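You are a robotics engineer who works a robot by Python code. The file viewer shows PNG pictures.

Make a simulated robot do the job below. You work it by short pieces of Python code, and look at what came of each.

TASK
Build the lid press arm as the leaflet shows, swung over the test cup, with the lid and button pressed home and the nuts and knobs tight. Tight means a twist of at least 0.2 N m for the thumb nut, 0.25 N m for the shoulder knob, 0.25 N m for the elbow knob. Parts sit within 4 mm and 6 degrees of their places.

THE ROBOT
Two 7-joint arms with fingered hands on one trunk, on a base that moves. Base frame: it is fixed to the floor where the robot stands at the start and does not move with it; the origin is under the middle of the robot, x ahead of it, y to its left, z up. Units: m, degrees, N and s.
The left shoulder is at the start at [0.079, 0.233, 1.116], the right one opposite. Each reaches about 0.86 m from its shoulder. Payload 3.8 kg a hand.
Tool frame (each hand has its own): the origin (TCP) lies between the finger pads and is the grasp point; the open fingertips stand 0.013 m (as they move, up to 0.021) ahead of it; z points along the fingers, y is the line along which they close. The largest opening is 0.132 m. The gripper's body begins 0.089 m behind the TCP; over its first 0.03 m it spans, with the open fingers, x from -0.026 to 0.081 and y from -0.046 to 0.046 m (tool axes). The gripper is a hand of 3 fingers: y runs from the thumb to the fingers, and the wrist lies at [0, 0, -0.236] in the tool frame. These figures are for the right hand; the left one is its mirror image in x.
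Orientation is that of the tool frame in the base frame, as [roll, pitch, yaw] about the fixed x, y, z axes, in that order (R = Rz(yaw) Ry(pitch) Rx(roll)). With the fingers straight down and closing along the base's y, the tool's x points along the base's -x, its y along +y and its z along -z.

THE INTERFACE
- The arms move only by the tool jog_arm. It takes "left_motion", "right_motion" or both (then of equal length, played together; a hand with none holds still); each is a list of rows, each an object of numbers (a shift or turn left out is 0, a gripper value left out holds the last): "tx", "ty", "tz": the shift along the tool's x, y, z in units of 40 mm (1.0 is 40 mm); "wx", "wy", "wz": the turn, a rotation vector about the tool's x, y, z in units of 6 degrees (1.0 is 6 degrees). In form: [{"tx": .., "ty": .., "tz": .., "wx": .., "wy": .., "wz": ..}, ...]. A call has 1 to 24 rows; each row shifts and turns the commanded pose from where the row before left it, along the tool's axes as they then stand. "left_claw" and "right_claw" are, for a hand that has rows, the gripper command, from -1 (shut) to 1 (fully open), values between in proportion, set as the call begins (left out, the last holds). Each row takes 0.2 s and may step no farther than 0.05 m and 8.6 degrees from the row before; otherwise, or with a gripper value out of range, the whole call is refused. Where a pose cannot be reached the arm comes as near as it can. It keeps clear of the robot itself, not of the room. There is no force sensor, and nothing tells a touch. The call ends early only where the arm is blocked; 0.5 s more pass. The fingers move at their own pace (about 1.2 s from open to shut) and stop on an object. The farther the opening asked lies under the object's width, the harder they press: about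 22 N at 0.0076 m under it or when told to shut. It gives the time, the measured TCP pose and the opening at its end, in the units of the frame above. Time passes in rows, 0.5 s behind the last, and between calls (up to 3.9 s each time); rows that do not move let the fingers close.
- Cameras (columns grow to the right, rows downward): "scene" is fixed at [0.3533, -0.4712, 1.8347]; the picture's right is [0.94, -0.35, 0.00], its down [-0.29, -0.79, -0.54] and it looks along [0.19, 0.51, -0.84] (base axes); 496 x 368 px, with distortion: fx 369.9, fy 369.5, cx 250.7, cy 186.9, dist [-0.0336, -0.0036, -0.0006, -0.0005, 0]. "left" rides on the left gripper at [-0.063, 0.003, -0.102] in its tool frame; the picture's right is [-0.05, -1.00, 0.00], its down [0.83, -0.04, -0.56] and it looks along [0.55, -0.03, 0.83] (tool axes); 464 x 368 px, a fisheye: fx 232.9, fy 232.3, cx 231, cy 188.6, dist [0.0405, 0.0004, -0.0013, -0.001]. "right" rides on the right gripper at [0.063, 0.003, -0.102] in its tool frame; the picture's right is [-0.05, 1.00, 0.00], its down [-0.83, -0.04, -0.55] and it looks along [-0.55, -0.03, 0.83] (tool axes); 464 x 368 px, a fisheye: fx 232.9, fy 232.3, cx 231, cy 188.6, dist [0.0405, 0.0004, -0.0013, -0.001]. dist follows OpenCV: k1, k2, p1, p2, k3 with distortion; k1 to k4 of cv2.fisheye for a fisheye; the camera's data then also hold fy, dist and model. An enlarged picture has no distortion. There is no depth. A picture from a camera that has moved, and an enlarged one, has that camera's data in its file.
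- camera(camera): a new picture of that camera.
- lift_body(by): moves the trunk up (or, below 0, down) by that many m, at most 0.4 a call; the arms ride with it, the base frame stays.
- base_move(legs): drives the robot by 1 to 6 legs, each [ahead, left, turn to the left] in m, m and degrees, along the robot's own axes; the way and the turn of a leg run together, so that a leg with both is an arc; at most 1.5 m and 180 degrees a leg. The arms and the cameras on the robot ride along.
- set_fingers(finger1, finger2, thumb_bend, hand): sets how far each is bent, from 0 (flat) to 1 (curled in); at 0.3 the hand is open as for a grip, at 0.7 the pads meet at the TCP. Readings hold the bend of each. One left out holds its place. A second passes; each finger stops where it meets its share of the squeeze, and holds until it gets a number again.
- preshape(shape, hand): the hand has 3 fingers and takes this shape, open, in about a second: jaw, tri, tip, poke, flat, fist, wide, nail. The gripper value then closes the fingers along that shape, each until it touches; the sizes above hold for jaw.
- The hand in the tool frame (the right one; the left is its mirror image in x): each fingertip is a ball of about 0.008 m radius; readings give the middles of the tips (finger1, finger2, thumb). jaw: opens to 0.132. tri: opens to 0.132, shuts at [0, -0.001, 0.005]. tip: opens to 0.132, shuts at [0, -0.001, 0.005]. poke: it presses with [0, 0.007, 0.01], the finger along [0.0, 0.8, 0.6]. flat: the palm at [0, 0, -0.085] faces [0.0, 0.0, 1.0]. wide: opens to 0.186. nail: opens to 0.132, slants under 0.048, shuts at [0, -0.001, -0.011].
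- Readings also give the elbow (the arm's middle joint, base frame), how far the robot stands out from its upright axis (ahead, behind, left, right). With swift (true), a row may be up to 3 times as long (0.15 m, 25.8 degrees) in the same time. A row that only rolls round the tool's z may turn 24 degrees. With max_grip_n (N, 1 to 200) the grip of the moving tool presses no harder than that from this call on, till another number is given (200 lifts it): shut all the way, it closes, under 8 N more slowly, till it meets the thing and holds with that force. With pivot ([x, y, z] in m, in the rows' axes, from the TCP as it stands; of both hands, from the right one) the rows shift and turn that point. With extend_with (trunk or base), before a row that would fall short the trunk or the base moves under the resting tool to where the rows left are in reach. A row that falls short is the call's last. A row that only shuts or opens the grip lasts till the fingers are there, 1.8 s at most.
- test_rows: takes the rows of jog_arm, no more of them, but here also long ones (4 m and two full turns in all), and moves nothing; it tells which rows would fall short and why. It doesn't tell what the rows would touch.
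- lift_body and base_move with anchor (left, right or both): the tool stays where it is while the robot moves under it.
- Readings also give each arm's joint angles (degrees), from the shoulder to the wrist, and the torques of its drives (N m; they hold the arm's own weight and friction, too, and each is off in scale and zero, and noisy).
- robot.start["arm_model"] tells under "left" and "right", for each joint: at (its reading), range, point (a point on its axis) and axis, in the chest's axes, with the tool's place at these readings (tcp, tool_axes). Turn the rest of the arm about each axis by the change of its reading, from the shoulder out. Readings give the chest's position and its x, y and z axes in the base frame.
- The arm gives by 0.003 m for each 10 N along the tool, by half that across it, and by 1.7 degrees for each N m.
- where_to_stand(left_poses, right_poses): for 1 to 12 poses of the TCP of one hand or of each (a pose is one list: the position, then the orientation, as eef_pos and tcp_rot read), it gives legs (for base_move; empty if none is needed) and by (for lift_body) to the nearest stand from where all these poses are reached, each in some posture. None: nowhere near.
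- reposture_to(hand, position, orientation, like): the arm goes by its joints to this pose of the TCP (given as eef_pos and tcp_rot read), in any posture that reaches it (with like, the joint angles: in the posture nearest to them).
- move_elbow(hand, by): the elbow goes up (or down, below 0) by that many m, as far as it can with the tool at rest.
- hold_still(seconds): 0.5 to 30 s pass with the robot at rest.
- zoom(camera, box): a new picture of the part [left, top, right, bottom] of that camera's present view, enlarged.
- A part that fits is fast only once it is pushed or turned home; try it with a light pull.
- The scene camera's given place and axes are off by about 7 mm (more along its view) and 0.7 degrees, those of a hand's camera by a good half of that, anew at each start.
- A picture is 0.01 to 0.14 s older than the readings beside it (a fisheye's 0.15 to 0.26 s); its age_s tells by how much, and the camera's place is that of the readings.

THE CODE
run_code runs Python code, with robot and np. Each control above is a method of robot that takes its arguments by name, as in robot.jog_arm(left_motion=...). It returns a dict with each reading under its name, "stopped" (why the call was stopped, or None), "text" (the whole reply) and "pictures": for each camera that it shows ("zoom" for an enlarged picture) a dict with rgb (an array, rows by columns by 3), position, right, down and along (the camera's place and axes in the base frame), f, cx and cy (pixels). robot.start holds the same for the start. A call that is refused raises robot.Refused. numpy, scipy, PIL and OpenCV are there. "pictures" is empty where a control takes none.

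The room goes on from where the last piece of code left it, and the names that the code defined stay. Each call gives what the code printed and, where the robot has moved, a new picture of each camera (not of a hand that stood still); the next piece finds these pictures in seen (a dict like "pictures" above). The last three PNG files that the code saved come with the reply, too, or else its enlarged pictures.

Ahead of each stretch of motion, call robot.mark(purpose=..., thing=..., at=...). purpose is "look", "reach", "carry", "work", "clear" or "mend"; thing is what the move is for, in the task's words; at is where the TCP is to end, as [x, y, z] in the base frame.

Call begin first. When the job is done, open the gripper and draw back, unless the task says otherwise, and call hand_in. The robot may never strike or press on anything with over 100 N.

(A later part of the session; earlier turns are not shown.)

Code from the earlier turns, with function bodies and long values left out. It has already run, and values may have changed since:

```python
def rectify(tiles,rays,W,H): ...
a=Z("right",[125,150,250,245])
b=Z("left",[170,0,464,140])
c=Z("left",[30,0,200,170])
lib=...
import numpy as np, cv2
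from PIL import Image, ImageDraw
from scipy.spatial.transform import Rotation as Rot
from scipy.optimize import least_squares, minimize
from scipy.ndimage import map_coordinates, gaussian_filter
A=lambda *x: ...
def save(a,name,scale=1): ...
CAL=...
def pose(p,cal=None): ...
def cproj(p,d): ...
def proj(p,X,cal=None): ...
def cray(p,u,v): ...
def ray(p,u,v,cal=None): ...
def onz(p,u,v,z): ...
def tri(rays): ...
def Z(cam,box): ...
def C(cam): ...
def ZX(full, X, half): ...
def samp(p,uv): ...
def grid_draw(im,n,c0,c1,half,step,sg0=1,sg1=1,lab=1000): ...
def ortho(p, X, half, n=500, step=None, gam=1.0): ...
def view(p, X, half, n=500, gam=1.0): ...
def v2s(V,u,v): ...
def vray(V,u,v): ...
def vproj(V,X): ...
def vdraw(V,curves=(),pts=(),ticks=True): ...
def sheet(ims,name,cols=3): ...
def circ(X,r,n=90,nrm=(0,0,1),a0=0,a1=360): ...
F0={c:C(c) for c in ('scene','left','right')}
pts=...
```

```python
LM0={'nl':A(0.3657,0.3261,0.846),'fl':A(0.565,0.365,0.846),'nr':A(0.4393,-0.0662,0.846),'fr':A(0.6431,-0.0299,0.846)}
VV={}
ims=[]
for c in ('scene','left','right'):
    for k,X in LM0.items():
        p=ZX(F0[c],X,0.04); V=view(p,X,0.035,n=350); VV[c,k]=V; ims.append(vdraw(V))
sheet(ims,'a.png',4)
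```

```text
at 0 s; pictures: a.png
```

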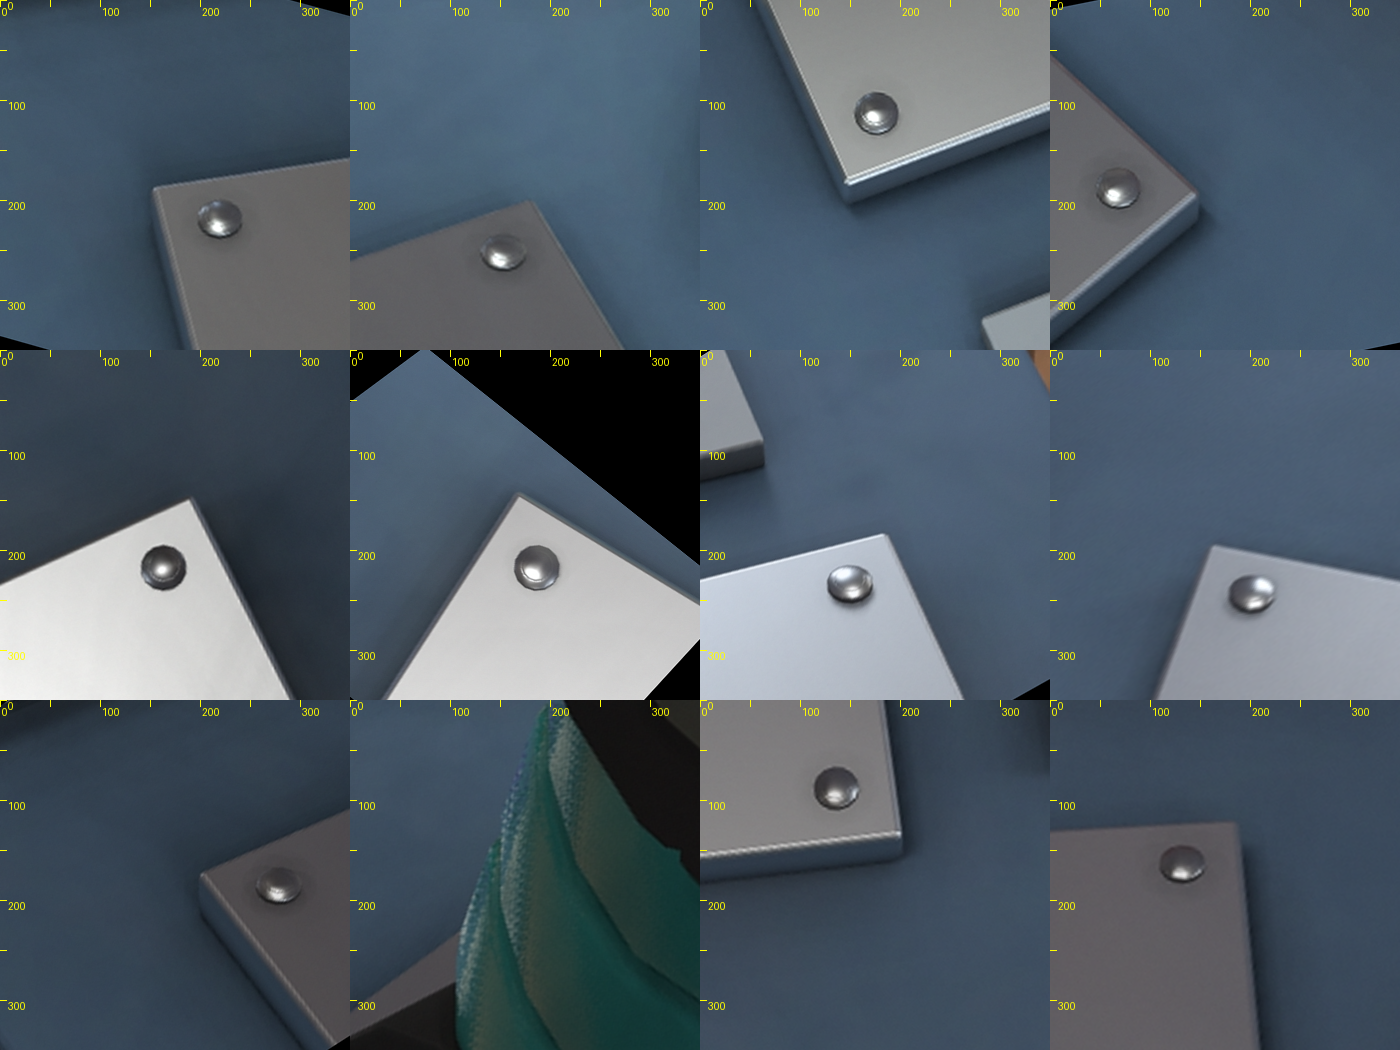

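```python
lib2=r'''
if 'OBS' not in globals(): OBS=[]; LM={}; NUIS={}
def lite(p): return {k:v for k,v in p.items() if k!='rgb'}
def pkey(p): return (p['cam'],)+tuple(np.round(p['position'],4))+tuple(np.round(p['along'],4))+tuple(np.round(p['right'],4))
def addobs(name,V,u,v,sig=0.0003):
    p=V['src']; d=V['Rv']@A((u-V['cv'])/V['fv'],(v-V['cv'])/V['fv'],1); d/=np.linalg.norm(d)
    OBS.append(dict(name=name,p=lite(p),d=d,sig=sig,key=pkey(p)))
def oray(o,cal=None):
    c,R=pose(o['p'],cal); return c,R@o['d']
def BA(verbose=True,ps=0.0003,rs=0.0012,skip=()):
    obs=[o for o in OBS if o['name'] not in skip]
    names=sorted({o['name'] for o in obs})
    names=[n for n in names if len({o['key'] for o in obs if o['name']==n})>=2]
    obs=[o for o in obs if o['name'] in names]
    keys=sorted({o['key'] for o in obs if o['p']['cam']!='scene'})
    X0=A([tri([oray(o) for o in obs if o['name']==n])[0] for n in names])
    cams=['scene','left','right']
    zero={c:np.zeros(6) for c in cams}
    P=A([pose(o['p'],zero)[0] for o in obs]); Rm=A([pose(o['p'],zero)[1] for o in obs])
    Dd=A([o['d'] for o in obs]); ci=np.array([cams.index(o['p']['cam']) for o in obs]); ni=np.array([names.index(o['name']) for o in obs])
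    ki=np.array([keys.index(o['key']) if o['key'] in keys else -1 for o in obs]); sg=A([o['sig'] for o in obs])
    pri=A([[.004,.004,.007,.008,.008,.008],[.0025,.0025,.004,.005,.005,.005],[.0025,.0025,.004,.005,.005,.005]])
    e1=np.cross(Dd,[0.3,0.9,0.1]); e1/=np.linalg.norm(e1,axis=1)[:,None]; e2=np.cross(Dd,e1)
    nk=len(keys)
    def res(x,raw=False):
        cal=x[:18].reshape(3,6); nu=x[18:18+6*nk].reshape(nk,6); X=x[18+6*nk:].reshape(-1,3)
        nn=np.vstack([nu,np.zeros(6)])[ki]
        # nuisance: turn about the TCP-ish point, shift, in world axes
        Xc=np.einsum('nji,nj->ni',Rm,Rot.from_rotvec(-nn[:,3:]).apply(X[ni]-P-nn[:,:3]))-cal[ci,:3]
        Xc=Rot.from_rotvec(-cal[ci,3:]).apply(Xc)
        r=np.c_[(Xc*e1).sum(1),(Xc*e2).sum(1)]
        if raw: return r
        ex=[]
        for grp in SAMEZ:
            ii=[names.index(n) for n in grp if n in names]
            if len(ii)>1: ex+=list((X[ii,2]-X[ii,2].mean())/0.0001)
        for n,ax,val,s in FIX:
            if n in names: ex.append((X[names.index(n),ax]-val)/s)
        return np.r_[(r/sg[:,None]).ravel(),(cal/pri).ravel(),(nu/A(ps,ps,ps,rs,rs,rs)).ravel(),ex]
    x0=np.r_[np.concatenate([CAL[c] for c in cams]),np.zeros(6*nk),X0.ravel()]
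    s=least_squares(res,x0,x_scale=0.001,loss='soft_l1',f_scale=2.0)
    for i,c in enumerate(cams): CAL[c]=s.x[6*i:6*i+6].copy()
    X=s.x[18+6*nk:].reshape(-1,3)
    cov=np.linalg.inv(s.jac.T@s.jac); sd=np.sqrt(np.diag(cov))
    for n,x in zip(names,X): LM[n]=x
    for k,x in zip(keys,s.x[18:18+6*nk].reshape(nk,6)): NUIS[k]=x
    r=res(s.x,True)
    if verbose:
        for i,c in enumerate(cams): print(c,'mm',CAL[c][:3]*1000,'deg',np.degrees(CAL[c][3:]),'sd',(sd[6*i:6*i+3]*1000).round(1),np.degrees(sd[6*i+3:6*i+6]).round(2))
        if verbose>1:
            for j,n in enumerate(names): print(n,X[j],'sd',(sd[18+6*nk+3*j:18+6*nk+3*j+3]*1000).round(1),'res',(np.linalg.norm(r[ni==j],axis=1)*1000).round(1))
        print('rms mm',np.sqrt((r**2).mean())*1000,'nuis rms',np.sqrt((s.x[18:18+6*nk].reshape(nk,6)**2).mean(0))*A(1000,1000,1000,57.3,57.3,57.3))
if 'SAMEZ' not in globals(): SAMEZ=[['s_nl','s_fl','s_nr','s_fr']]; FIX=[]
'''
open('lib2.py','w').write(lib2); exec(lib2)
pk={('scene','nl'):(220,218.5),('scene','fl'):(503-350,252.5),('scene','nr'):(877-700,113),('scene','fr'):(1118.5-1050,188),
('left','nl'):(163.5,567.5-350),('left','fl'):(537-350,567.5-350),('left','nr'):(850-700,584-350),('left','fr'):(1252-1050,594-350),
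('right','nl'):(279,885.5-700),('right','nr'):(836.5-700,788-700),('right','fr'):(1182-1050,863.5-700)}
for (c,k),uv in pk.items(): addobs('s_'+k,VV[c,k],*uv)
BA(2)
pts={'post':dict(scene=(238,191),right=(293,230)),
'stL':dict(scene=(188,141),right=(408,163),left=(213,95)),
'stR':dict(scene=(210,175),left=(328,82)),
'peg':dict(scene=(201,174),left=(263,78)),
't1':dict(scene=(264,254),right=(231,185)),
}
G={}
for k,v in pts.items():
    G[k],e=tri([ray(F0[c],*uv) for c,uv in v.items()]);print(k,G[k],e)
ims=[]
for c in ('scene','left','right'):
    for k,X in G.items():
        try:
            p=ZX(F0[c],X,0.04); V=view(p,X,0.025,n=300); VV[c,k]=V; ims.append(vdraw(V))
        except Exception as e: print(e); ims.append(np.zeros((300,300,3),np.uint8))
sheet(ims,'a.png',5)
```

```text
scene mm [-0.6226 -1.0622 -8.1361] deg [ 0.3714  0.2669 -0.7219] sd [3.2 3.2 6.2] [0.16 0.16 0.21]
left mm [ 2.0272 -0.6262 -0.1822] deg [0.1663 0.516  0.1961] sd [2.5 2.2 2.7] [0.2  0.21 0.2 ]
right mm [ 2.023  -0.7886  0.8079] deg [0.3796 0.257  0.1591] sd [2.3 2.2 2.6] [0.2  0.23 0.19]
s_fl [0.5605 0.3501 0.8542] sd [2.8 3.1 4.3] res [0.1 0.1]
s_fr [ 0.6316 -0.0176  0.8542] sd [2.9 2.5 4.3] res [0.1 0.1 0.1]
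s_nl [0.3786 0.3151 0.8542] sd [2.4 2.9 4.3] res [0.1 0.1 0. ]
s_nr [ 0.4496 -0.0527  0.8542] sd [2.3 2.4 4.3] res [0.1 0.  0.1]
rms mm 0.06957907396068574 nuis rms [0.0077 0.027  0.0076 0.021  0.0144 0.0024]
post [0.5027 0.0133 1.0501] [0.58, 0.58]
stL [0.4339 0.3081 0.9458] [0.74, 1.76, 2.38]
stR [0.4631 0.1594 0.9436] [0.34, 0.34]
peg [0.4478 0.2345 0.8561] [0.79, 0.79]
t1 [ 0.5421 -0.091   0.84  ] [1.94, 1.94]
at 0 s; pictures: a.png
```

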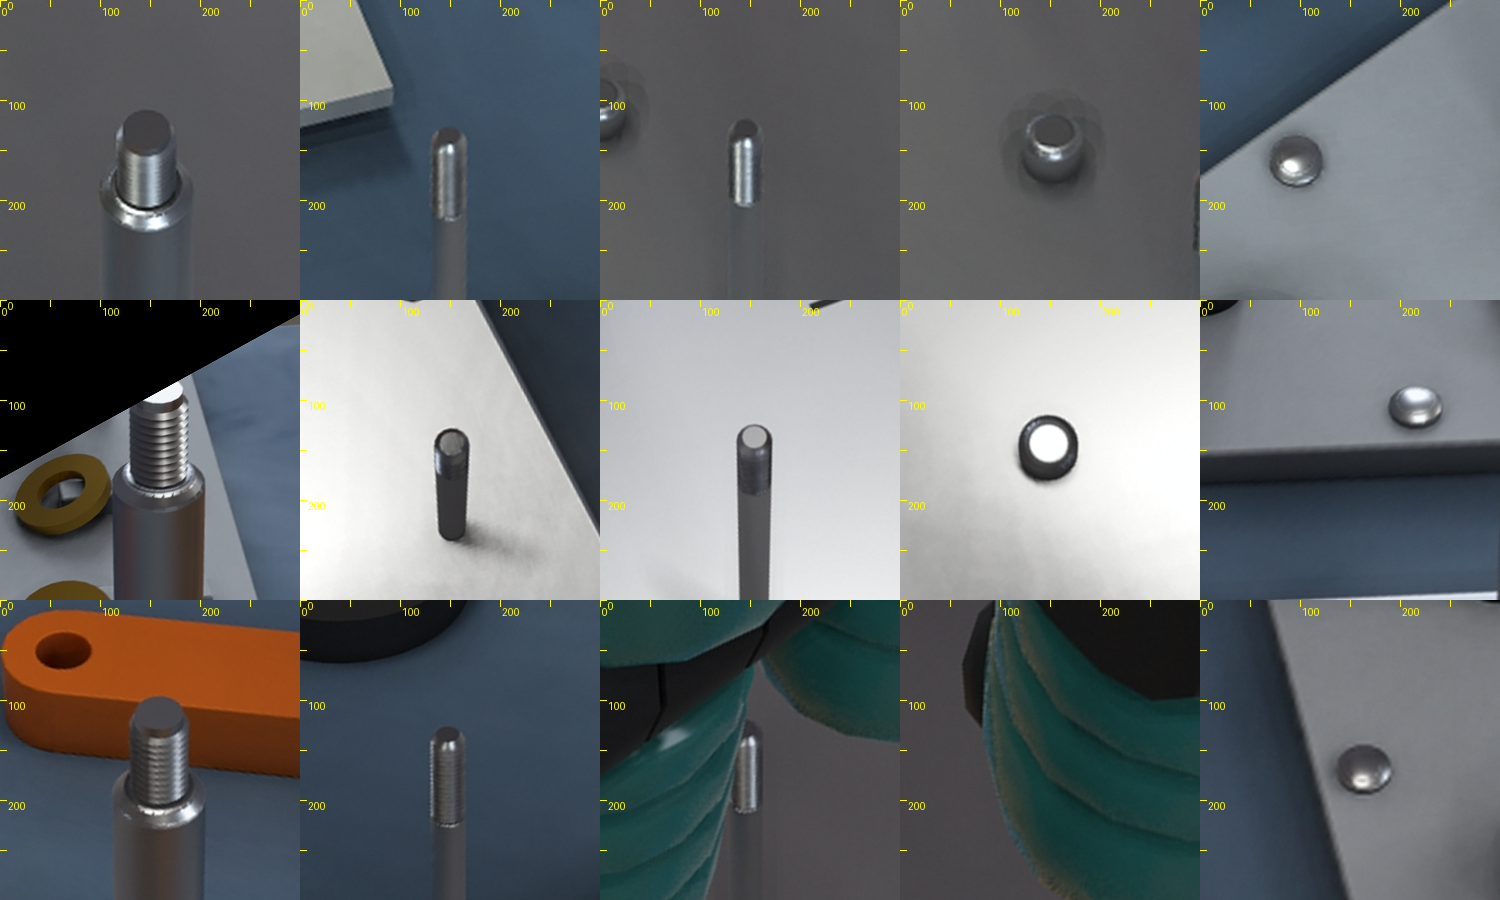

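```python
pk={('scene','post'):(147,133),('scene','stL'):(449-300,136),('scene','stR'):(745.5-600,129),('scene','peg'):(1054-900,130.5),('scene','t1'):(1296-1200,161),
('left','stL'):(452-300,444-300),('left','stR'):(754.5-600,437-300),('left','peg'):(1048.5-900,444-300),('left','t1'):(1415.5-1200,407.5-300),
('right','post'):(159,712.5-600),('right','stL'):(447-300,734.5-600),('right','t1'):(1364-1200,768.5-600)}
for (c,k),uv in pk.items(): addobs(k,VV[c,k],*uv)
BA(2)
pts={'plate':dict(scene=(159,126),left=(122,124)),
'pad':dict(scene=(196,120),left=(120,51)),
'purple':dict(scene=(177,107),left=(80,81)),
'nutL':dict(scene=(209,95),left=(62,15)),
'lid':dict(scene=(223,111),right=(416,193)),
'teal':dict(scene=(248,129)),
}
for k,v in pts.items():
    if len(v)>1:
        G[k],e=tri([ray(F0[c],*uv) for c,uv in v.items()]);print(k,G[k],e)
    else: G[k]=onz(F0['scene'],*v['scene'],0.87)
ims=[]
for c in ('scene','left','right'):
    for k,h in (('plate',0.1),('pad',0.035),('purple',0.03),('nutL',0.02)):
        X=G[k]
        try:
            p=ZX(F0[c],X,max(0.04,h*1.2)); V=view(p,X,h,n=380,gam=0.7); VV[c,k]=V; ims.append(vdraw(V))
        except Exception as e: print(e); ims.append(np.zeros((300,300,3),np.uint8))
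sheet(ims,'a.png',4)
```

```text
scene mm [-0.9903 -2.3438 -7.7958] deg [ 0.3321  0.2774 -0.719 ] sd [2.9 2.6 6. ] [0.14 0.15 0.19]
left mm [ 1.8651 -0.6012 -0.3251] deg [0.1654 0.5364 0.2298] sd [2.5 2.2 2.6] [0.17 0.19 0.2 ]
right mm [ 1.3601 -0.9425  1.4694] deg [0.3467 0.3552 0.211 ] sd [2.1 2.1 2.5] [0.18 0.19 0.18]
peg [0.4483 0.2342 0.8625] sd [2.3 2.4 4. ] res [0.2 0.2]
post [0.5015 0.0111 1.0603] sd [2.2 2.  2.9] res [0. 0.]
s_fl [0.5605 0.3499 0.8549] sd [2.8 3.  4.1] res [0.2 0.1]
s_fr [ 0.6314 -0.0174  0.8549] sd [2.9 2.4 4.1] res [0.1 0.  0. ]
s_nl [0.3788 0.315  0.855 ] sd [2.4 2.8 4.1] res [0.1 0.1 0.1]
s_nr [ 0.4496 -0.0524  0.8549] sd [2.3 2.3 4.1] res [0.1 0.  0.1]
stL [0.4338 0.3085 0.9495] sd [2.3 2.7 3.4] res [0.  0.1 0.1]
stR [0.4624 0.1598 0.9499] sd [2.2 2.1 3.4] res [0. 0.]
t1 [ 0.5313 -0.0924  0.8509] sd [2.5 2.5 4.1] res [0.1 0.  0. ]
rms mm 0.06577604673994038 nuis rms [0.0078 0.0222 0.0103 0.0238 0.0136 0.0016]
plate [0.3636 0.4799 0.8634] [1.72, 1.72]
pad [0.4944 0.4717 0.8574] [0.34, 0.34]
purple [0.4475 0.5629 0.852 ] [1.99, 1.99]
nutL [0.5789 0.5945 0.8449] [0.45, 0.45]
lid [0.6062 0.5036 0.8347] [0.55, 0.55]
at 0 s; pictures: a.png
```

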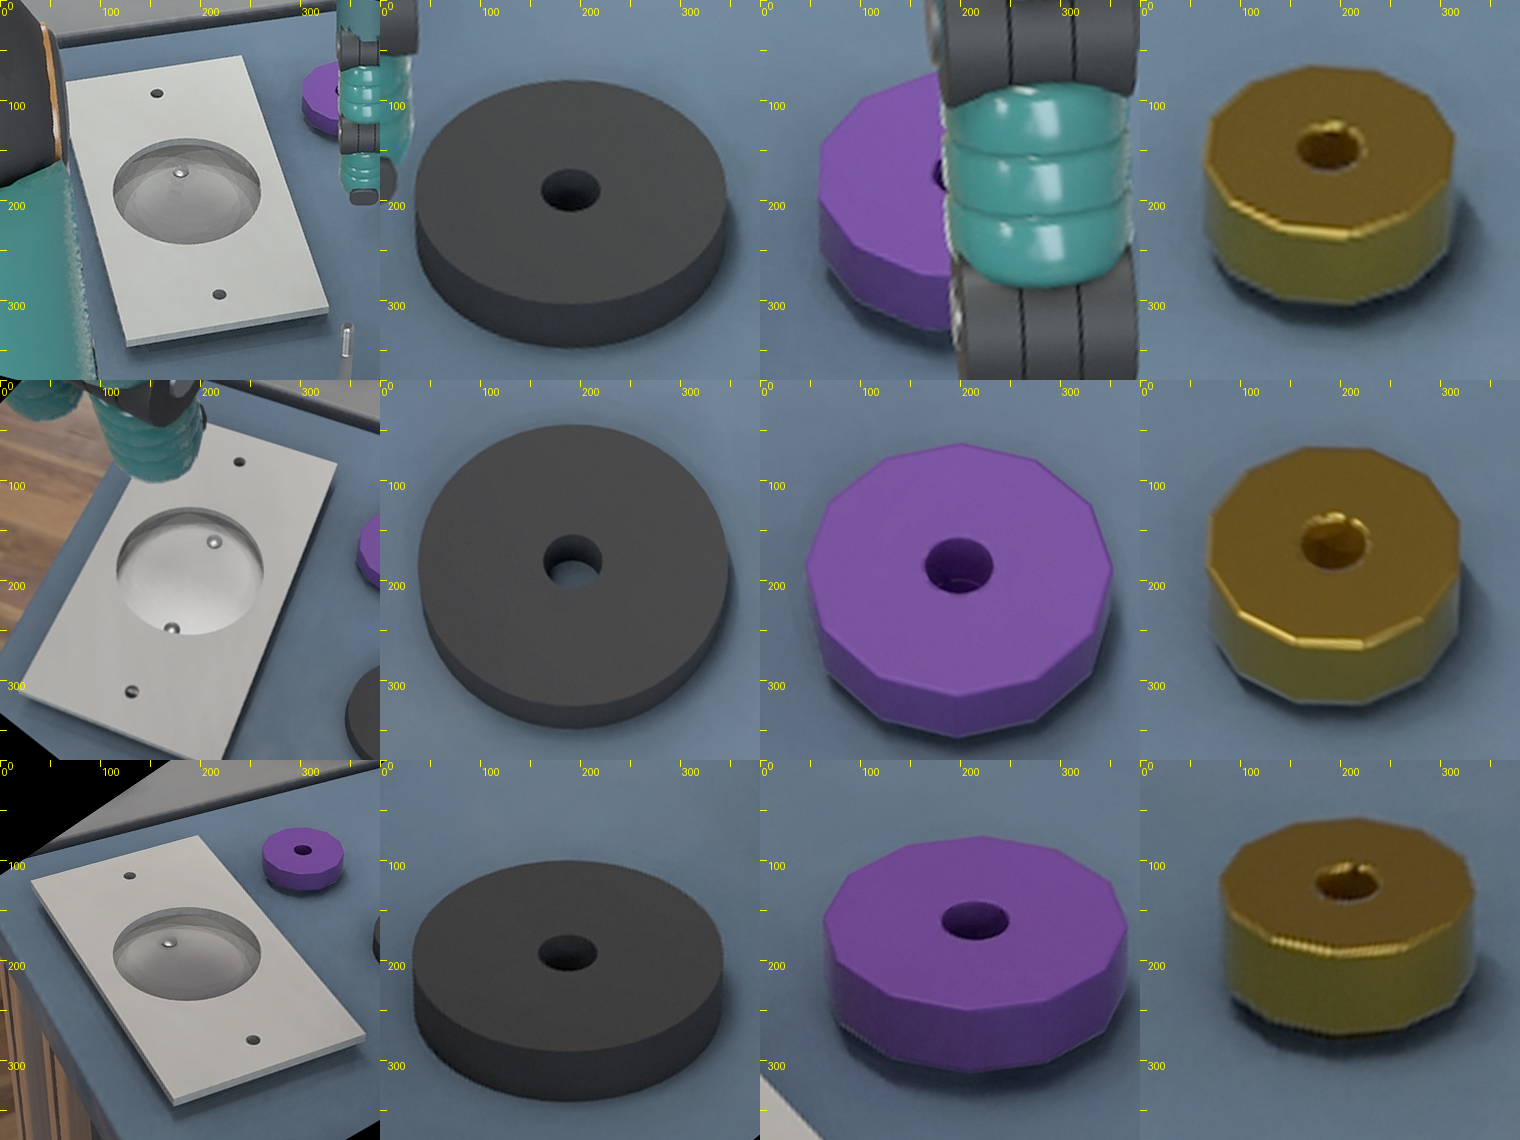

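```python
def addsheet(lst,keys,cols,n):
    # lst: (name, x, y) in sheet pixels
    for name,x,y in lst:
        k=int(y//n)*cols+int(x//n); addobs(name,VV[keys[k]],x%n,y%n)
keys=[(c,k) for c in ('scene','left','right') for k in ('plate','pad','purple','nutL')]
addsheet([('plate_hL',157,93.5),('plate_hR',219.5,294.5),('plate_hL',239.5,462),('plate_hR',132,691.5),('plate_hL',129.5,875.5),('plate_hR',253,1040),
('plate_fL',242,56),('plate_fL',337.5,463.5),('plate_fL',198.5,835.5),('plate_nR',127,341),('plate_nR',19,690),('plate_nR',174,1099.5),
('plate_fR',328.5,306),('plate_fR',366,1035),
('pad',571,190),('pad',573,561.5),('pad',568,953),('purple',959,565.5),('purple',975.5,920.5),('nutL',1329.5,147),('nutL',1334,543),('nutL',1347,883)],keys,4,380)
BA(2)
pts={'nutR':dict(scene=(386,245),right=(206,273)),
'green':dict(scene=(358,192),right=(262,273)),
'red':dict(scene=(324,259),right=(206,235)),
'orH':dict(scene=(291,179),right=(303,235)),
'orP':dict(scene=(318,207),right=(257,254)),
'whB':dict(scene=(334,278),right=(185,235)),
'whS':dict(scene=(377,260),right=(195,266)),
'cup':dict(scene=(339,146),right=(305,292)),
}
for k,v in pts.items():
    G[k],e=tri([ray(F0[c],*uv) for c,uv in v.items()]);print(k,G[k],e)
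ims=[];keys=[]
for grp in ((('nutR',0.02),('green',0.03),('red',0.03),('cup',0.06)),(('orH',0.03),('orP',0.04),('whB',0.03),('whS',0.03))):
  for c in ('scene','right'):
    for k,h in grp:
        X=G[k]
        p=ZX(F0[c],X,max(0.04,h*1.2)); V=view(p,X,h,n=350,gam=0.7); VV[c,k]=V; ims.append(vdraw(V)); keys.append((c,k))
sheet(ims,'a.png',4)
```

```text
scene mm [-1.3958 -1.8649 -7.4616] deg [ 0.3522  0.2992 -0.7468] sd [2.7 2.4 5.7] [0.12 0.14 0.18]
left mm [ 1.813  -0.6164 -0.0678] deg [0.1668 0.5844 0.2331] sd [2.4 2.2 2.5] [0.15 0.15 0.17]
right mm [ 1.401  -0.623   1.3496] deg [0.3701 0.3373 0.1956] sd [2.  2.  2.5] [0.16 0.15 0.18]
nutL [0.5773 0.5876 0.8574] sd [3.2 4.4 4.3] res [0.1 0.  0.2]
pad [0.495  0.4739 0.8549] sd [2.7 3.5 3.9] res [0.1 0.  0.1]
peg [0.4483 0.234  0.8626] sd [2.3 2.3 3.6] res [0.2 0.2]
plate_fL [0.3941 0.5852 0.8611] sd [2.8 4.2 3.9] res [0.2 0.3 0.2]
plate_fR [0.4329 0.3984 0.8609] sd [2.5 3.3 4. ] res [0.5 0.5]
plate_hL [0.3468 0.5554 0.861 ] sd [2.8 3.9 3.8] res [0.  0.1 0.1]
plate_hR [0.3779 0.4076 0.8608] sd [2.5 3.1 3.7] res [0. 0. 0.]
plate_nR [0.3312 0.3776 0.8599] sd [2.5 2.9 3.7] res [0.1 0.1 0. ]
post [0.5013 0.0109 1.0605] sd [2.1 2.  2.7] res [0.2 0.1]
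purple [0.4497 0.557  0.861 ] sd [2.8 4.  3.9] res [0.1 0.1]
s_fl [0.5603 0.3497 0.8551] sd [2.7 2.9 3.7] res [0.1 0.1]
s_fr [ 0.6313 -0.0175  0.8551] sd [2.7 2.3 3.6] res [0.  0.1 0. ]
s_nl [0.3788 0.3147 0.8551] sd [2.3 2.6 3.6] res [0.  0.1 0.1]
s_nr [ 0.4497 -0.0526  0.8551] sd [2.2 2.1 3.6] res [0.1 0.  0.1]
stL [0.4338 0.3082 0.9496] sd [2.3 2.5 3.2] res [0.1 0.  0.1]
stR [0.4624 0.1596 0.9498] sd [2.2 2.1 3.2] res [0. 0.]
t1 [ 0.5313 -0.0926  0.8511] sd [2.4 2.3 3.7] res [0.1 0.  0. ]
rms mm 0.1049010524312687 nuis rms [0.0064 0.022  0.0085 0.0239 0.0142 0.002 ]
nutR [ 0.8838 -0.1926  0.8558] [3.63, 3.63]
green [ 0.8971 -0.0016  0.855 ] [3.31, 3.31]
red [ 0.6928 -0.1698  0.8608] [1.75, 1.75]
orH [0.7128 0.1118 0.8628] [2.78, 2.78]
orP [ 0.7339 -0.0291  0.9033] [0.9, 0.9]
whB [ 0.6937 -0.2302  0.8593] [3.17, 3.17]
whS [ 0.8336 -0.2238  0.8616] [1.33, 1.33]
cup [0.8665 0.119  0.9623] [0.67, 0.67]
at 0 s; pictures: a.png
```

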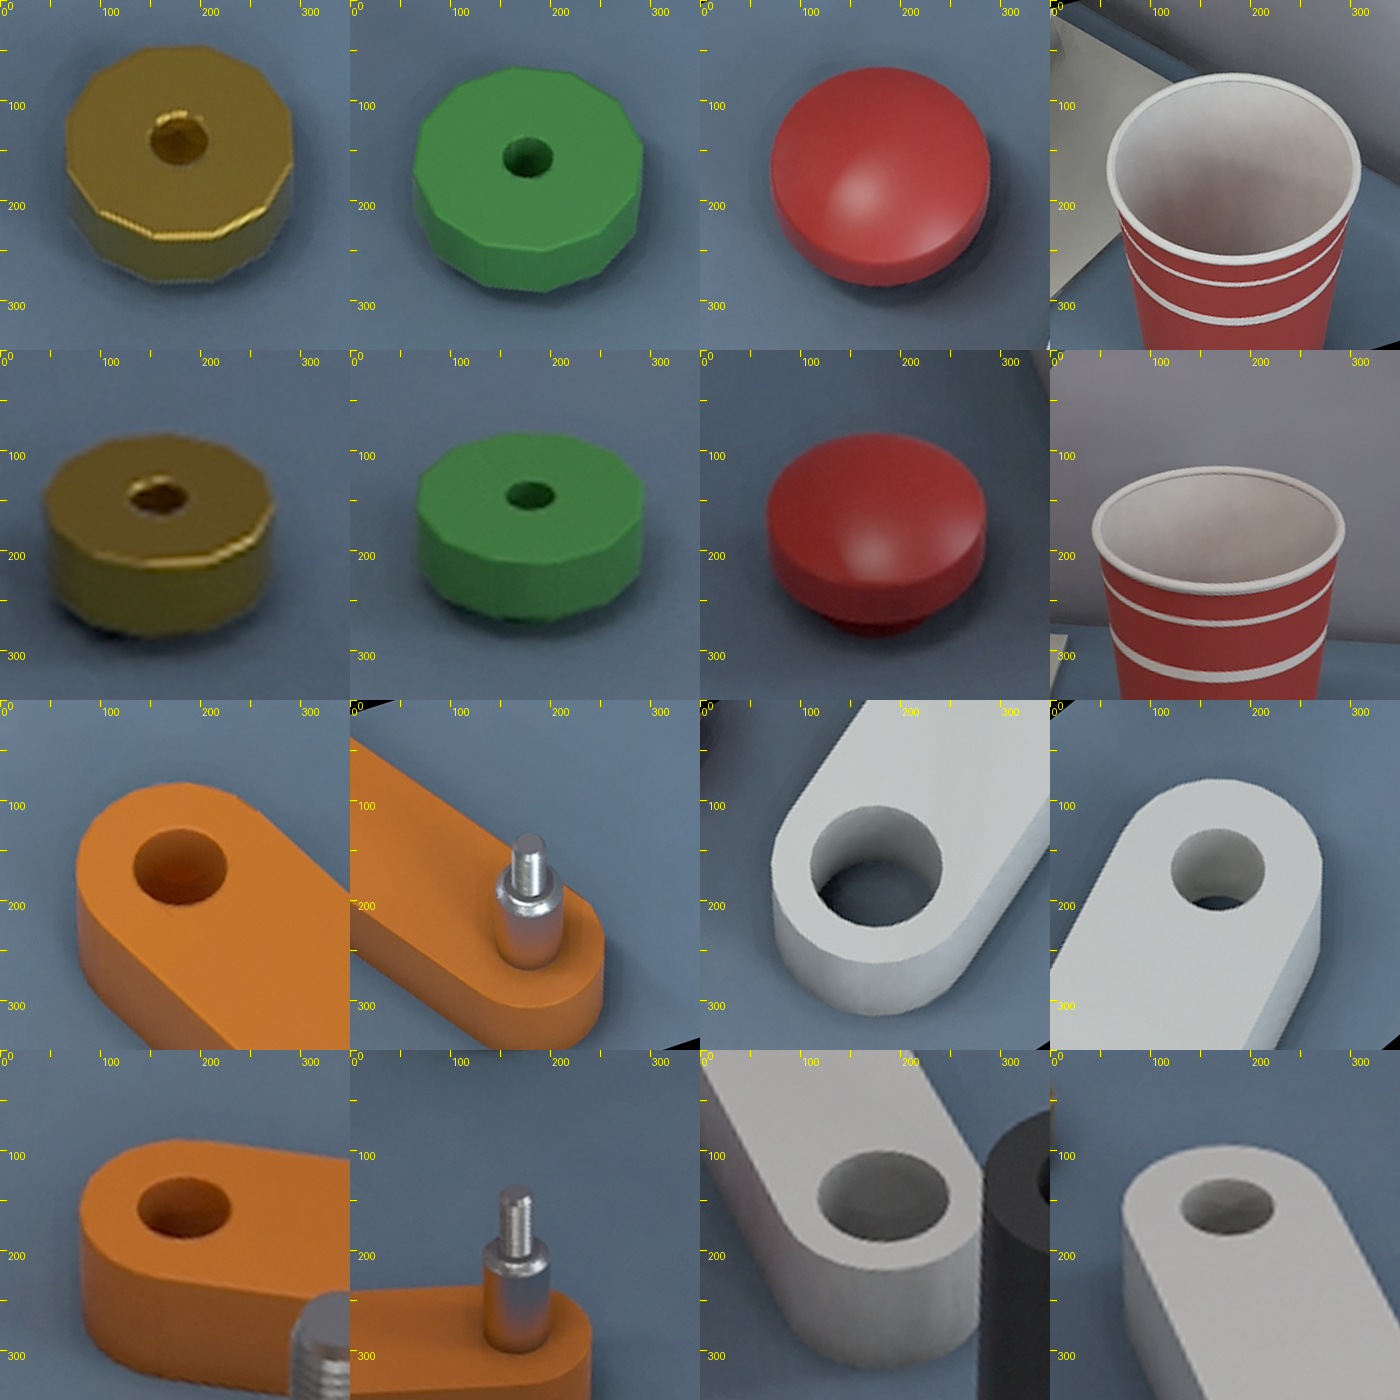

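```python
addsheet([('nutR',179,139),('nutR',158,496),('green',527.5,157.5),('green',530.5,495),('orH',180.5,867),('orH',184.5,1208),('orP',529,845),('orP',516,1192),
('whB',876.5,866.5),('whB',883.5,1196.5),('whS',1218,869.5),('whS',1228,1207.5),('cup',1234,168.5),('cup',1218.5,530)],keys,4,350)
BA(2)
pts={'sp1':dict(scene=(278,245),right=(221,217)),
'sp2':dict(scene=(289,262),right=(199,220)),
'slv':dict(scene=(305,277),right=(172,235)),
'rod':dict(scene=(319,296),right=(150,240)),
'bush':dict(scene=(298,319),right=(148,201)),
'w1':dict(scene=(256,268),right=(214,176)),
'w2':dict(scene=(272,277),right=(200,188)),
'w3':dict(scene=(283,298),right=(174,191)),
}
for k,v in pts.items():
    G[k],e=tri([ray(F0[c],*uv) for c,uv in v.items()]);print(k,G[k],e)
ims=[];keys=[]
for grp in ((('sp1',0.02),('sp2',0.02),('slv',0.025),('rod',0.025)),(('bush',0.03),('w1',0.025),('w2',0.025),('w3',0.025))):
  for c in ('scene','right'):
    for k,h in grp:
        X=G[k]
        p=ZX(F0[c],X,max(0.04,h*1.2)); V=view(p,X,h,n=350,gam=0.6); VV[c,k]=V; ims.append(vdraw(V)); keys.append((c,k))
sheet(ims,'a.png',4)
```

```text
scene mm [-1.4653 -1.8299 -7.4903] deg [ 0.3535  0.3016 -0.7455] sd [2.6 2.4 5.6] [0.12 0.13 0.18]
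left mm [ 1.7939 -0.6082 -0.0477] deg [0.1685 0.5811 0.2331] sd [2.4 2.2 2.4] [0.15 0.15 0.17]
right mm [ 1.3886 -0.5843  1.395 ] deg [0.3774 0.3402 0.1942] sd [2.  2.  2.4] [0.15 0.15 0.17]
cup [0.8755 0.1242 0.9543] sd [3.9 2.7 3.5] res [0. 0.]
green [ 0.8968 -0.0024  0.861 ] sd [4.1 2.8 4. ] res [0.1 0.1]
nutL [0.5773 0.5877 0.8572] sd [3.2 4.3 4.1] res [0.1 0.  0.2]
nutR [ 0.8877 -0.1911  0.8567] sd [4.1 3.2 3.9] res [0. 0.]
orH [0.7131 0.1104 0.8666] sd [3.1 2.4 3.8] res [0. 0.]
orP [ 0.7374 -0.0267  0.9095] sd [3.2 2.4 3.5] res [0.1 0.1]
pad [0.495  0.474  0.8548] sd [2.7 3.5 3.8] res [0.1 0.  0.1]
peg [0.4483 0.2341 0.8625] sd [2.3 2.3 3.6] res [0.2 0.2]
plate_fL [0.3941 0.5853 0.861 ] sd [2.8 4.1 3.8] res [0.2 0.3 0.2]
plate_fR [0.4329 0.3985 0.8608] sd [2.5 3.3 3.9] res [0.5 0.5]
plate_hL [0.3468 0.5555 0.861 ] sd [2.8 3.9 3.7] res [0.  0.1 0.1]
plate_hR [0.3779 0.4076 0.8607] sd [2.5 3.1 3.6] res [0. 0. 0.]
plate_nR [0.3312 0.3777 0.8598] sd [2.4 2.9 3.6] res [0.1 0.1 0. ]
post [0.5013 0.0109 1.0605] sd [2.1 2.  2.7] res [0.1 0.1]
purple [0.4497 0.5571 0.8609] sd [2.8 4.  3.8] res [0.1 0.1]
s_fl [0.5603 0.3497 0.855 ] sd [2.7 2.8 3.6] res [0.1 0.1]
s_fr [ 0.6313 -0.0175  0.855 ] sd [2.7 2.3 3.6] res [0.  0.1 0. ]
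s_nl [0.3788 0.3147 0.855 ] sd [2.3 2.6 3.6] res [0.  0.1 0.1]
s_nr [ 0.4497 -0.0526  0.855 ] sd [2.2 2.1 3.6] res [0.1 0.  0.1]
stL [0.4338 0.3083 0.9495] sd [2.3 2.5 3.1] res [0.1 0.  0.1]
stR [0.4624 0.1597 0.9498] sd [2.2 2.1 3.1] res [0. 0.]
t1 [ 0.5313 -0.0926  0.851 ] sd [2.4 2.3 3.6] res [0.1 0.  0. ]
whB [ 0.6927 -0.2313  0.866 ] sd [3.1 3.  3.7] res [0. 0.]
whS [ 0.8315 -0.2237  0.8663] sd [3.8 3.2 3.8] res [0.1 0.1]
rms mm 0.0932484704276299 nuis rms [0.0062 0.0218 0.0085 0.0239 0.0143 0.002 ]
sp1 [ 0.5687 -0.1148  0.9317] [2.67, 2.67]
sp2 [ 0.5789 -0.1671  0.927 ] [2.24, 2.24]
slv [ 0.5921 -0.2281  0.9612] [2.18, 2.18]
rod [ 0.6029 -0.2836  0.9662] [1.99, 1.99]
bush [ 0.5524 -0.2996  0.8795] [1.65, 1.65]
w1 [ 0.5026 -0.1291  0.8593] [1.68, 1.68]
w2 [ 0.5358 -0.1671  0.8564] [1.29, 1.29]
w3 [ 0.5405 -0.2325  0.8588] [2.48, 2.48]
at 0 s; pictures: a.png
```

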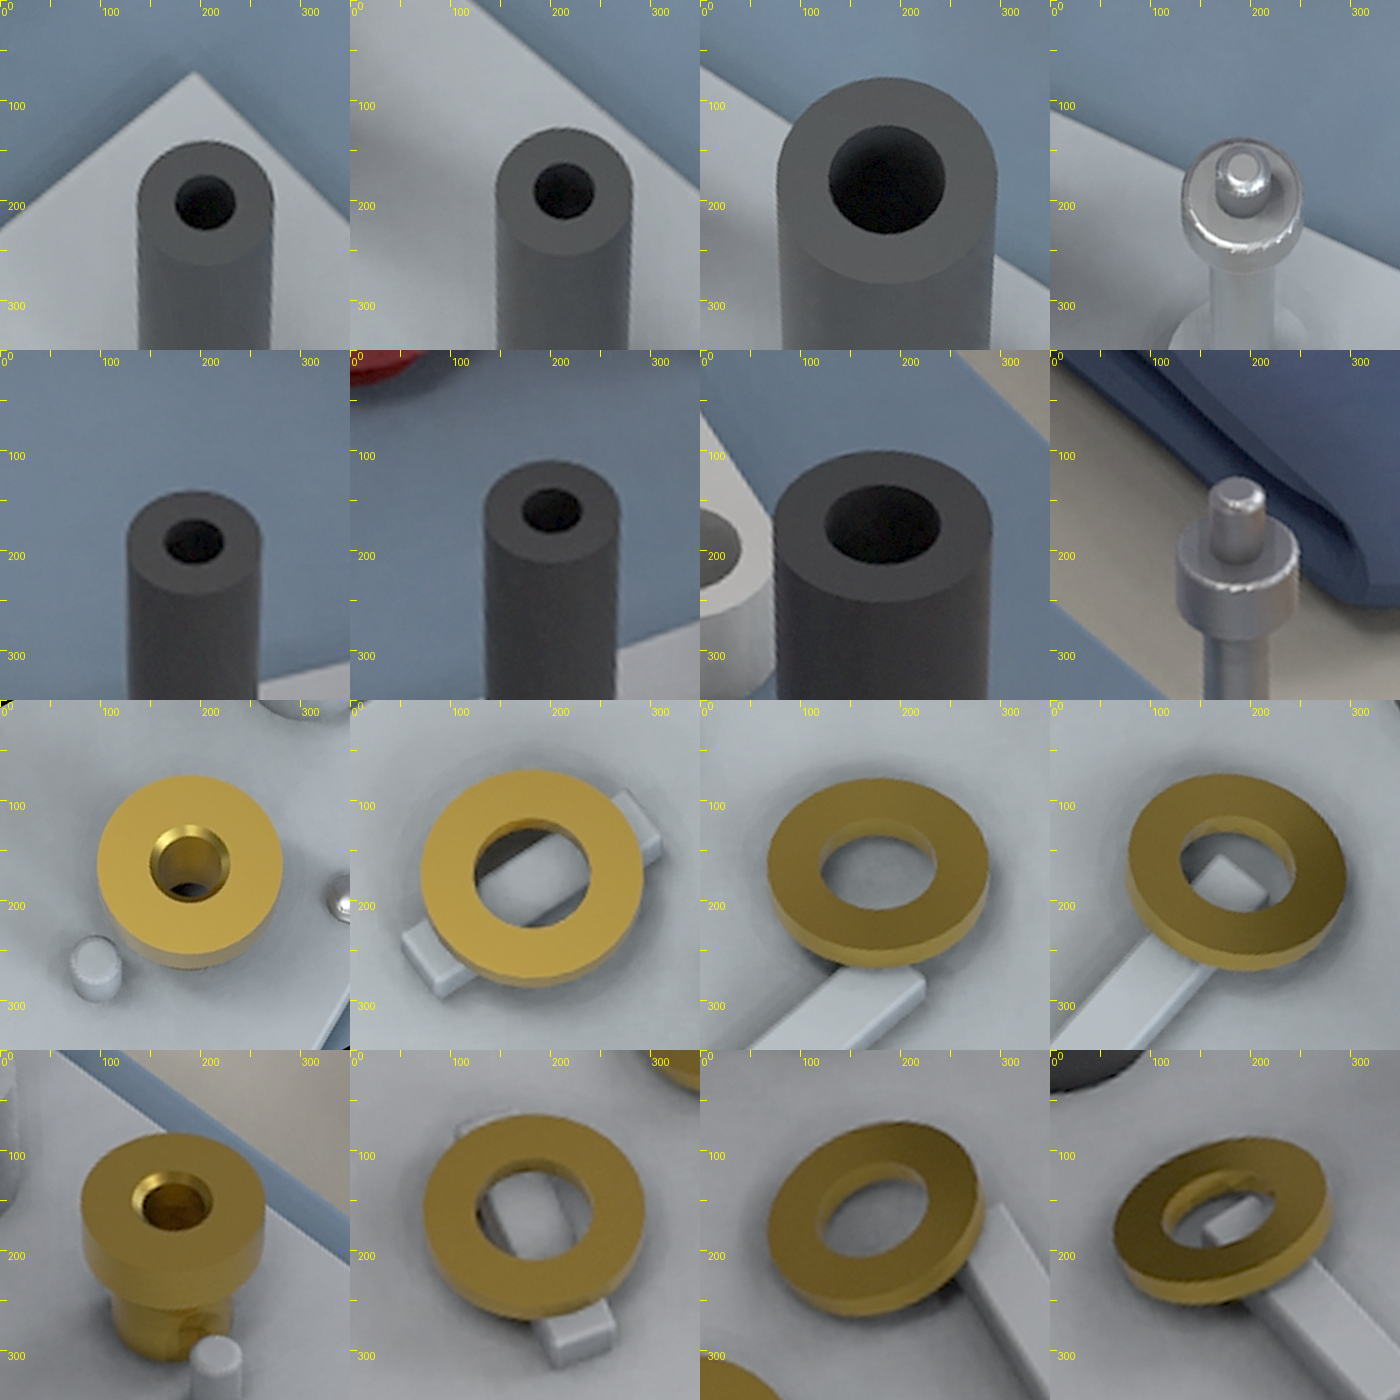

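```python
addsheet([('sp1',205.5,202.5),('sp1',194.5,541.5),('sp2',564,191),('sp2',552.5,510.5),('slv',887,180),('slv',883,524.5),('rod',1244,166),('rod',1237,489),
('bush',190,863),('bush',173,1201)],keys,4,350)
BA(1)
for k in ('sp1','sp2','slv','rod','bush'): print(k,LM[k])
lib3=r'''
def edge_pts(V,curve,srch,sig=1.2,mask=None,pol=0):
    # strongest edge along the normal of a projected curve (closed or open)
    uv=vproj(V,curve); t=np.gradient(uv,axis=0); t/=np.linalg.norm(t,axis=1)[:,None]+1e-12; nr=np.c_[t[:,1],-t[:,0]]
    if 'sm' not in V: V['sm']=gaussian_filter(V['rgb'].astype(float),(sig,sig,0))
    s=np.arange(-srch,srch+.01,0.25); P=uv[:,None,:]+s[None,:,None]*nr[:,None,:]
    prof=np.stack([map_coordinates(V['sm'][...,c],[P[...,1],P[...,0]],order=1,mode='nearest') for c in range(3)],-1)
    g=np.linalg.norm(prof[:,4:]-prof[:,:-4],axis=-1); ss=s[2:-2]
    j=g.argmax(1); ok=(j>0)&(j<len(ss)-1); st=g.max(1)
    n=V['rgb'].shape[0]; ok&=(uv>2).all(1)&(uv<n-3).all(1)&(st>1.0)
    return uv+ss[j][:,None]*nr,nr,ok,st
def fitcirc(items,X,radii,nrm=(0,0,1),tilt=False,fixz=None,fixr=False,srch=(10,6,4,3),show=None,dz=None,fixxy=False):
    # items: (V, index of radius, a0, a1); dz: offsets along the normal of each circle
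    radii=list(np.atleast_1d(radii)); dz=dz or [0]*len(radii)
    x=np.r_[X,nrm[0]/nrm[2],nrm[1]/nrm[2],radii]
    if fixz is not None: x[2]=fixz
    free=np.array([not fixxy,not fixxy,fixz is None,tilt,tilt]+[not fixr]*len(radii))
    def cv(x,it):
        n=A(x[3],x[4],1); n/=np.linalg.norm(n)
        return circ(x[:3]+n*dz[it[1]],x[5+it[1]],max(12,int((it[3]-it[2])/3)),n,it[2],it[3])
    for sr in srch:
        E=[edge_pts(it[0],cv(x,it),sr) for it in items]
        def res(y):
            xx=x.copy(); xx[free]=y
            return np.concatenate([(((vproj(it[0],cv(xx,it))-e[0])*e[1]).sum(1))[e[2]] for it,e in zip(items,E)])
        s=least_squares(res,x[free],x_scale=0.001,loss='cauchy',f_scale=0.8); x[free]=s.x
    n=A(x[3],x[4],1); n/=np.linalg.norm(n)
    out=dict(X=x[:3],n=n,r=x[5:],med=float(np.median(np.abs(s.fun))),tilt=float(np.degrees(np.arccos(n[2]))))
    if show is not None:
        Vs=[]
        for it in items:
            if not any(it[0] is v for v in Vs): Vs.append(it[0])
        for V in Vs: show.append(vdraw(V,[cv(x,it) for it in items if it[0] is V]))
    return out
def pf(name,o): print(name,'X',o['X'],'d mm',(o['r']*2000).round(2),'n',o['n'].round(3),'tilt %.1f med %.2f'%(o['tilt'],o['med']))
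'''
open('lib3.py','w').write(lib3); exec(lib3)
ims=[];FIT={}
ini={'w1':((182,173),(184,159)),'w2':((178,163),(172,162)),'w3':((187,156),(168,157))}
n0={'w1':(-0.15,-0.1,1),'w2':(0.1,0.25,1),'w3':(0.3,0.2,1)}
for k,(a,b) in ini.items():
    X,e=tri([vray(VV['scene',k],*a),vray(VV['right',k],*b)])
    it=[(VV[c,k],i,0,360) for c in('scene','right') for i in (0,1)]
    FIT[k]=fitcirc(it,X,[0.016,0.0085],n0[k],tilt=True,show=ims,srch=(14,10,6,4,3)); pf(k,FIT[k])
sheet(ims,'a.png',4)
for k,r in dict(sp1=[.0078,.0035],sp2=[.0078,.0035],slv=[.016,.0085],bush=[.016,.007],orH=[.008],whB=[.0115],whS=[.008],cup=[.0435],green=[.0195,.0043],nutR=[.013,.0035]).items():
    it=[(VV[c,k],i,0,360) for c in('scene','right') for i in range(len(r))]
    FIT[k]=fitcirc(it,LM[k],r); pf(k,FIT[k])
for k,r in dict(pad=[.0285,.0055],purple=[.0238,.0055],nutL=[.013,.0035]).items():
    it=[(VV[c,k],i,0,360) for c in('left','right') for i in range(len(r))]
    FIT[k]=fitcirc(it,LM[k],r); pf(k,FIT[k])
```

```text
scene mm [-1.737  -1.6464 -7.7777] deg [ 0.356   0.3138 -0.7456] sd [2.6 2.4 5.6] [0.12 0.13 0.18]
left mm [ 1.7421 -0.5962  0.0886] deg [0.1785 0.5726 0.231 ] sd [2.4 2.2 2.4] [0.15 0.15 0.17]
right mm [ 1.3859 -0.4191  1.514 ] deg [0.4067 0.3412 0.1836] sd [2.  2.  2.4] [0.14 0.15 0.17]
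rms mm 0.08795168162774626 nuis rms [0.0057 0.0214 0.0081 0.0237 0.0151 0.002 ]
sp1 [ 0.5714 -0.1172  0.9248]
sp2 [ 0.5817 -0.1709  0.9248]
slv [ 0.5931 -0.2296  0.9593]
rod [ 0.6042 -0.2862  0.9703]
bush [ 0.555  -0.3009  0.8817]
w1 X [ 0.503  -0.1305  0.8624] d mm [31.61 16.7 ] n [-0.006 -0.008  1.   ] tilt 0.6 med 0.26
w2 X [ 0.5364 -0.1668  0.8593] d mm [31.54 16.91] n [0.165 0.281 0.945] tilt 19.0 med 0.27
w3 X [ 0.5427 -0.2327  0.8597] d mm [31.59 16.9 ] n [0.338 0.13  0.932] tilt 21.3 med 0.26
sp1 X [ 0.5713 -0.1173  0.9252] d mm [15.76  6.88] n [0. 0. 1.] tilt 0.0 med 0.25
sp2 X [ 0.5816 -0.171   0.9252] d mm [15.8   6.89] n [0. 0. 1.] tilt 0.0 med 0.25
slv X [ 0.5931 -0.2296  0.9597] d mm [31.68 16.66] n [0. 0. 1.] tilt 0.0 med 0.25
bush X [ 0.5548 -0.301   0.8823] d mm [31.7  13.81] n [0. 0. 1.] tilt 0.0 med 0.27
orH X [0.7129 0.1102 0.8667] d mm [15.96] n [0. 0. 1.] tilt 0.0 med 0.25
whB X [ 0.6926 -0.2313  0.8664] d mm [22.43] n [0. 0. 1.] tilt 0.0 med 0.25
whS X [ 0.8315 -0.2237  0.8665] d mm [16.] n [0. 0. 1.] tilt 0.0 med 0.25
cup X [0.8749 0.1239 0.9561] d mm [88.57] n [0. 0. 1.] tilt 0.0 med 0.66
green X [ 0.8971 -0.0024  0.8606] d mm [38.9   8.49] n [0. 0. 1.] tilt 0.0 med 0.51
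nutR X [ 0.8877 -0.1913  0.8562] d mm [26.13  6.43] n [0. 0. 1.] tilt 0.0 med 0.72
pad X [0.4949 0.4746 0.8542] d mm [57.63 10.98] n [0. 0. 1.] tilt 0.0 med 0.50
purple X [0.4496 0.5578 0.8601] d mm [46.54 10.51] n [0. 0. 1.] tilt 0.0 med 0.72
nutL X [0.5775 0.5885 0.8563] d mm [26.08  6.24] n [0. 0. 1.] tilt 0.0 med 0.73
at 0 s; pictures: a.png
```

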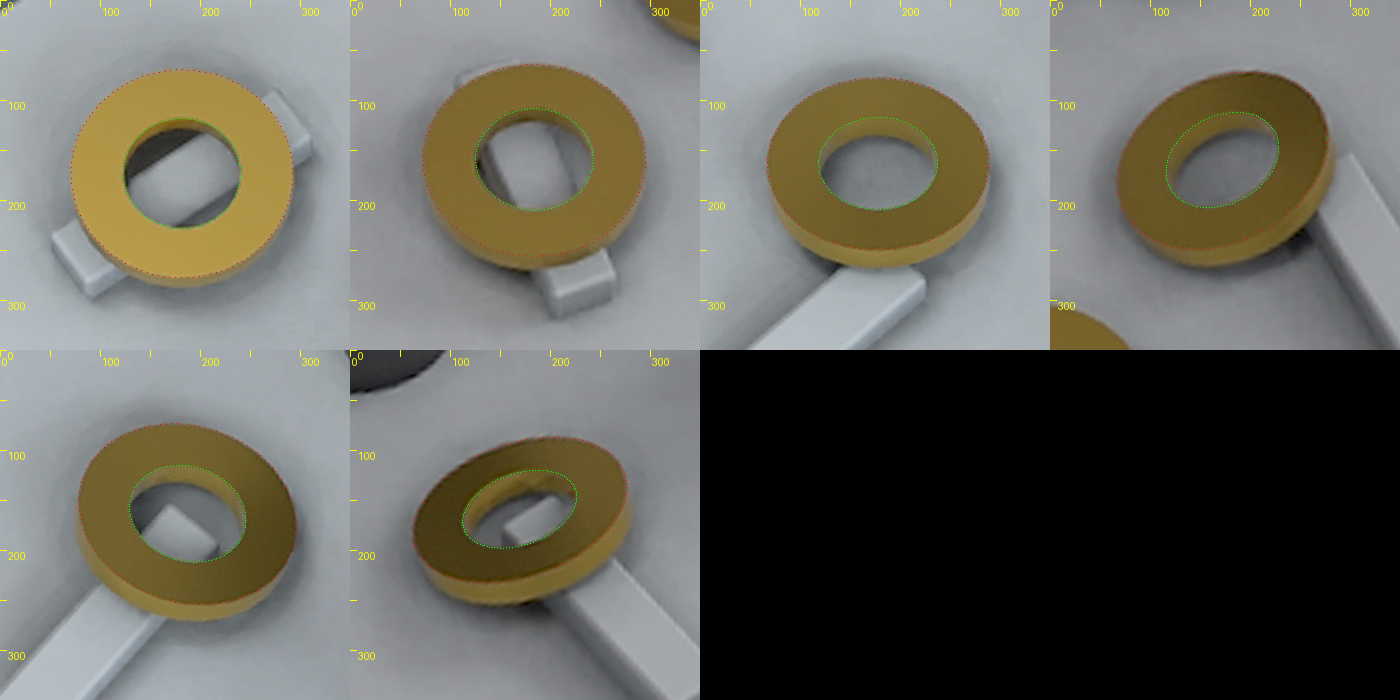

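```python
lib3+=r'''
def side(p,X,half,n=500,step=0.01,gam=0.7):
    o,R=pose(p); d=A(X)-o; d[2]=0; d/=np.linalg.norm(d); rt=np.cross(d,[0,0,1.])
    s=(np.arange(n)-(n-1)/2)*2*half/n
    uu,vv=np.meshgrid(s,-s)
    P=A(X)+uu[...,None]*rt+vv[...,None]*A(0,0,1)
    im=samp(p,proj(p,P.reshape(-1,3)).reshape(n,n,2))
    im=(255*(im/255.)**gam).astype(np.uint8)
    return grid_draw(im,n,0,X[2],half,step,1,-1)
'''
open('lib3.py','w').write(lib3); exec(lib3)
ims=[]
for c,X,h in (('left',A(*LM['post'][:2],0.9),0.06),('right',A(*LM['post'][:2],1.02),0.05),('right',A(*LM['cup'][:2],0.9),0.07),
              ('right',A(*LM['rod'][:2],0.91),0.07),('right',A(*LM['bush'][:2],0.865),0.03),('right',A(*LM['orP'][:2],0.88),0.045)):
    p=ZX(F0[c],X,h*1.2); ims.append(side(p,X,h))
sheet(ims,'a.png',3)
G['teal']=tri([ray(F0['scene'],248,129),ray(pic:=c if False else F0['scene'],248,129)])[0] if False else onz(F0['scene'],248,129,0.875)
G['lid']=onz(F0['scene'],223,111,0.858)
ims=[];keys=[]
for k,h in (('lid',0.06),('teal',0.06)):
  for c in ('scene','right','left'):
        X=G[k]
        try:
            if c=='left': p=Z('left',[60,0,260,60])
            else: p=ZX(F0[c],X,max(0.04,h*1.2))
            V=view(p,X,h,n=450,gam=0.8); VV[c,k]=V; ims.append(vdraw(V)); keys.append((c,k))
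        except Exception as e: print(e)
sheet(ims,'b.png',3)
```

```text
at 0 s; pictures: a.png, b.png
```

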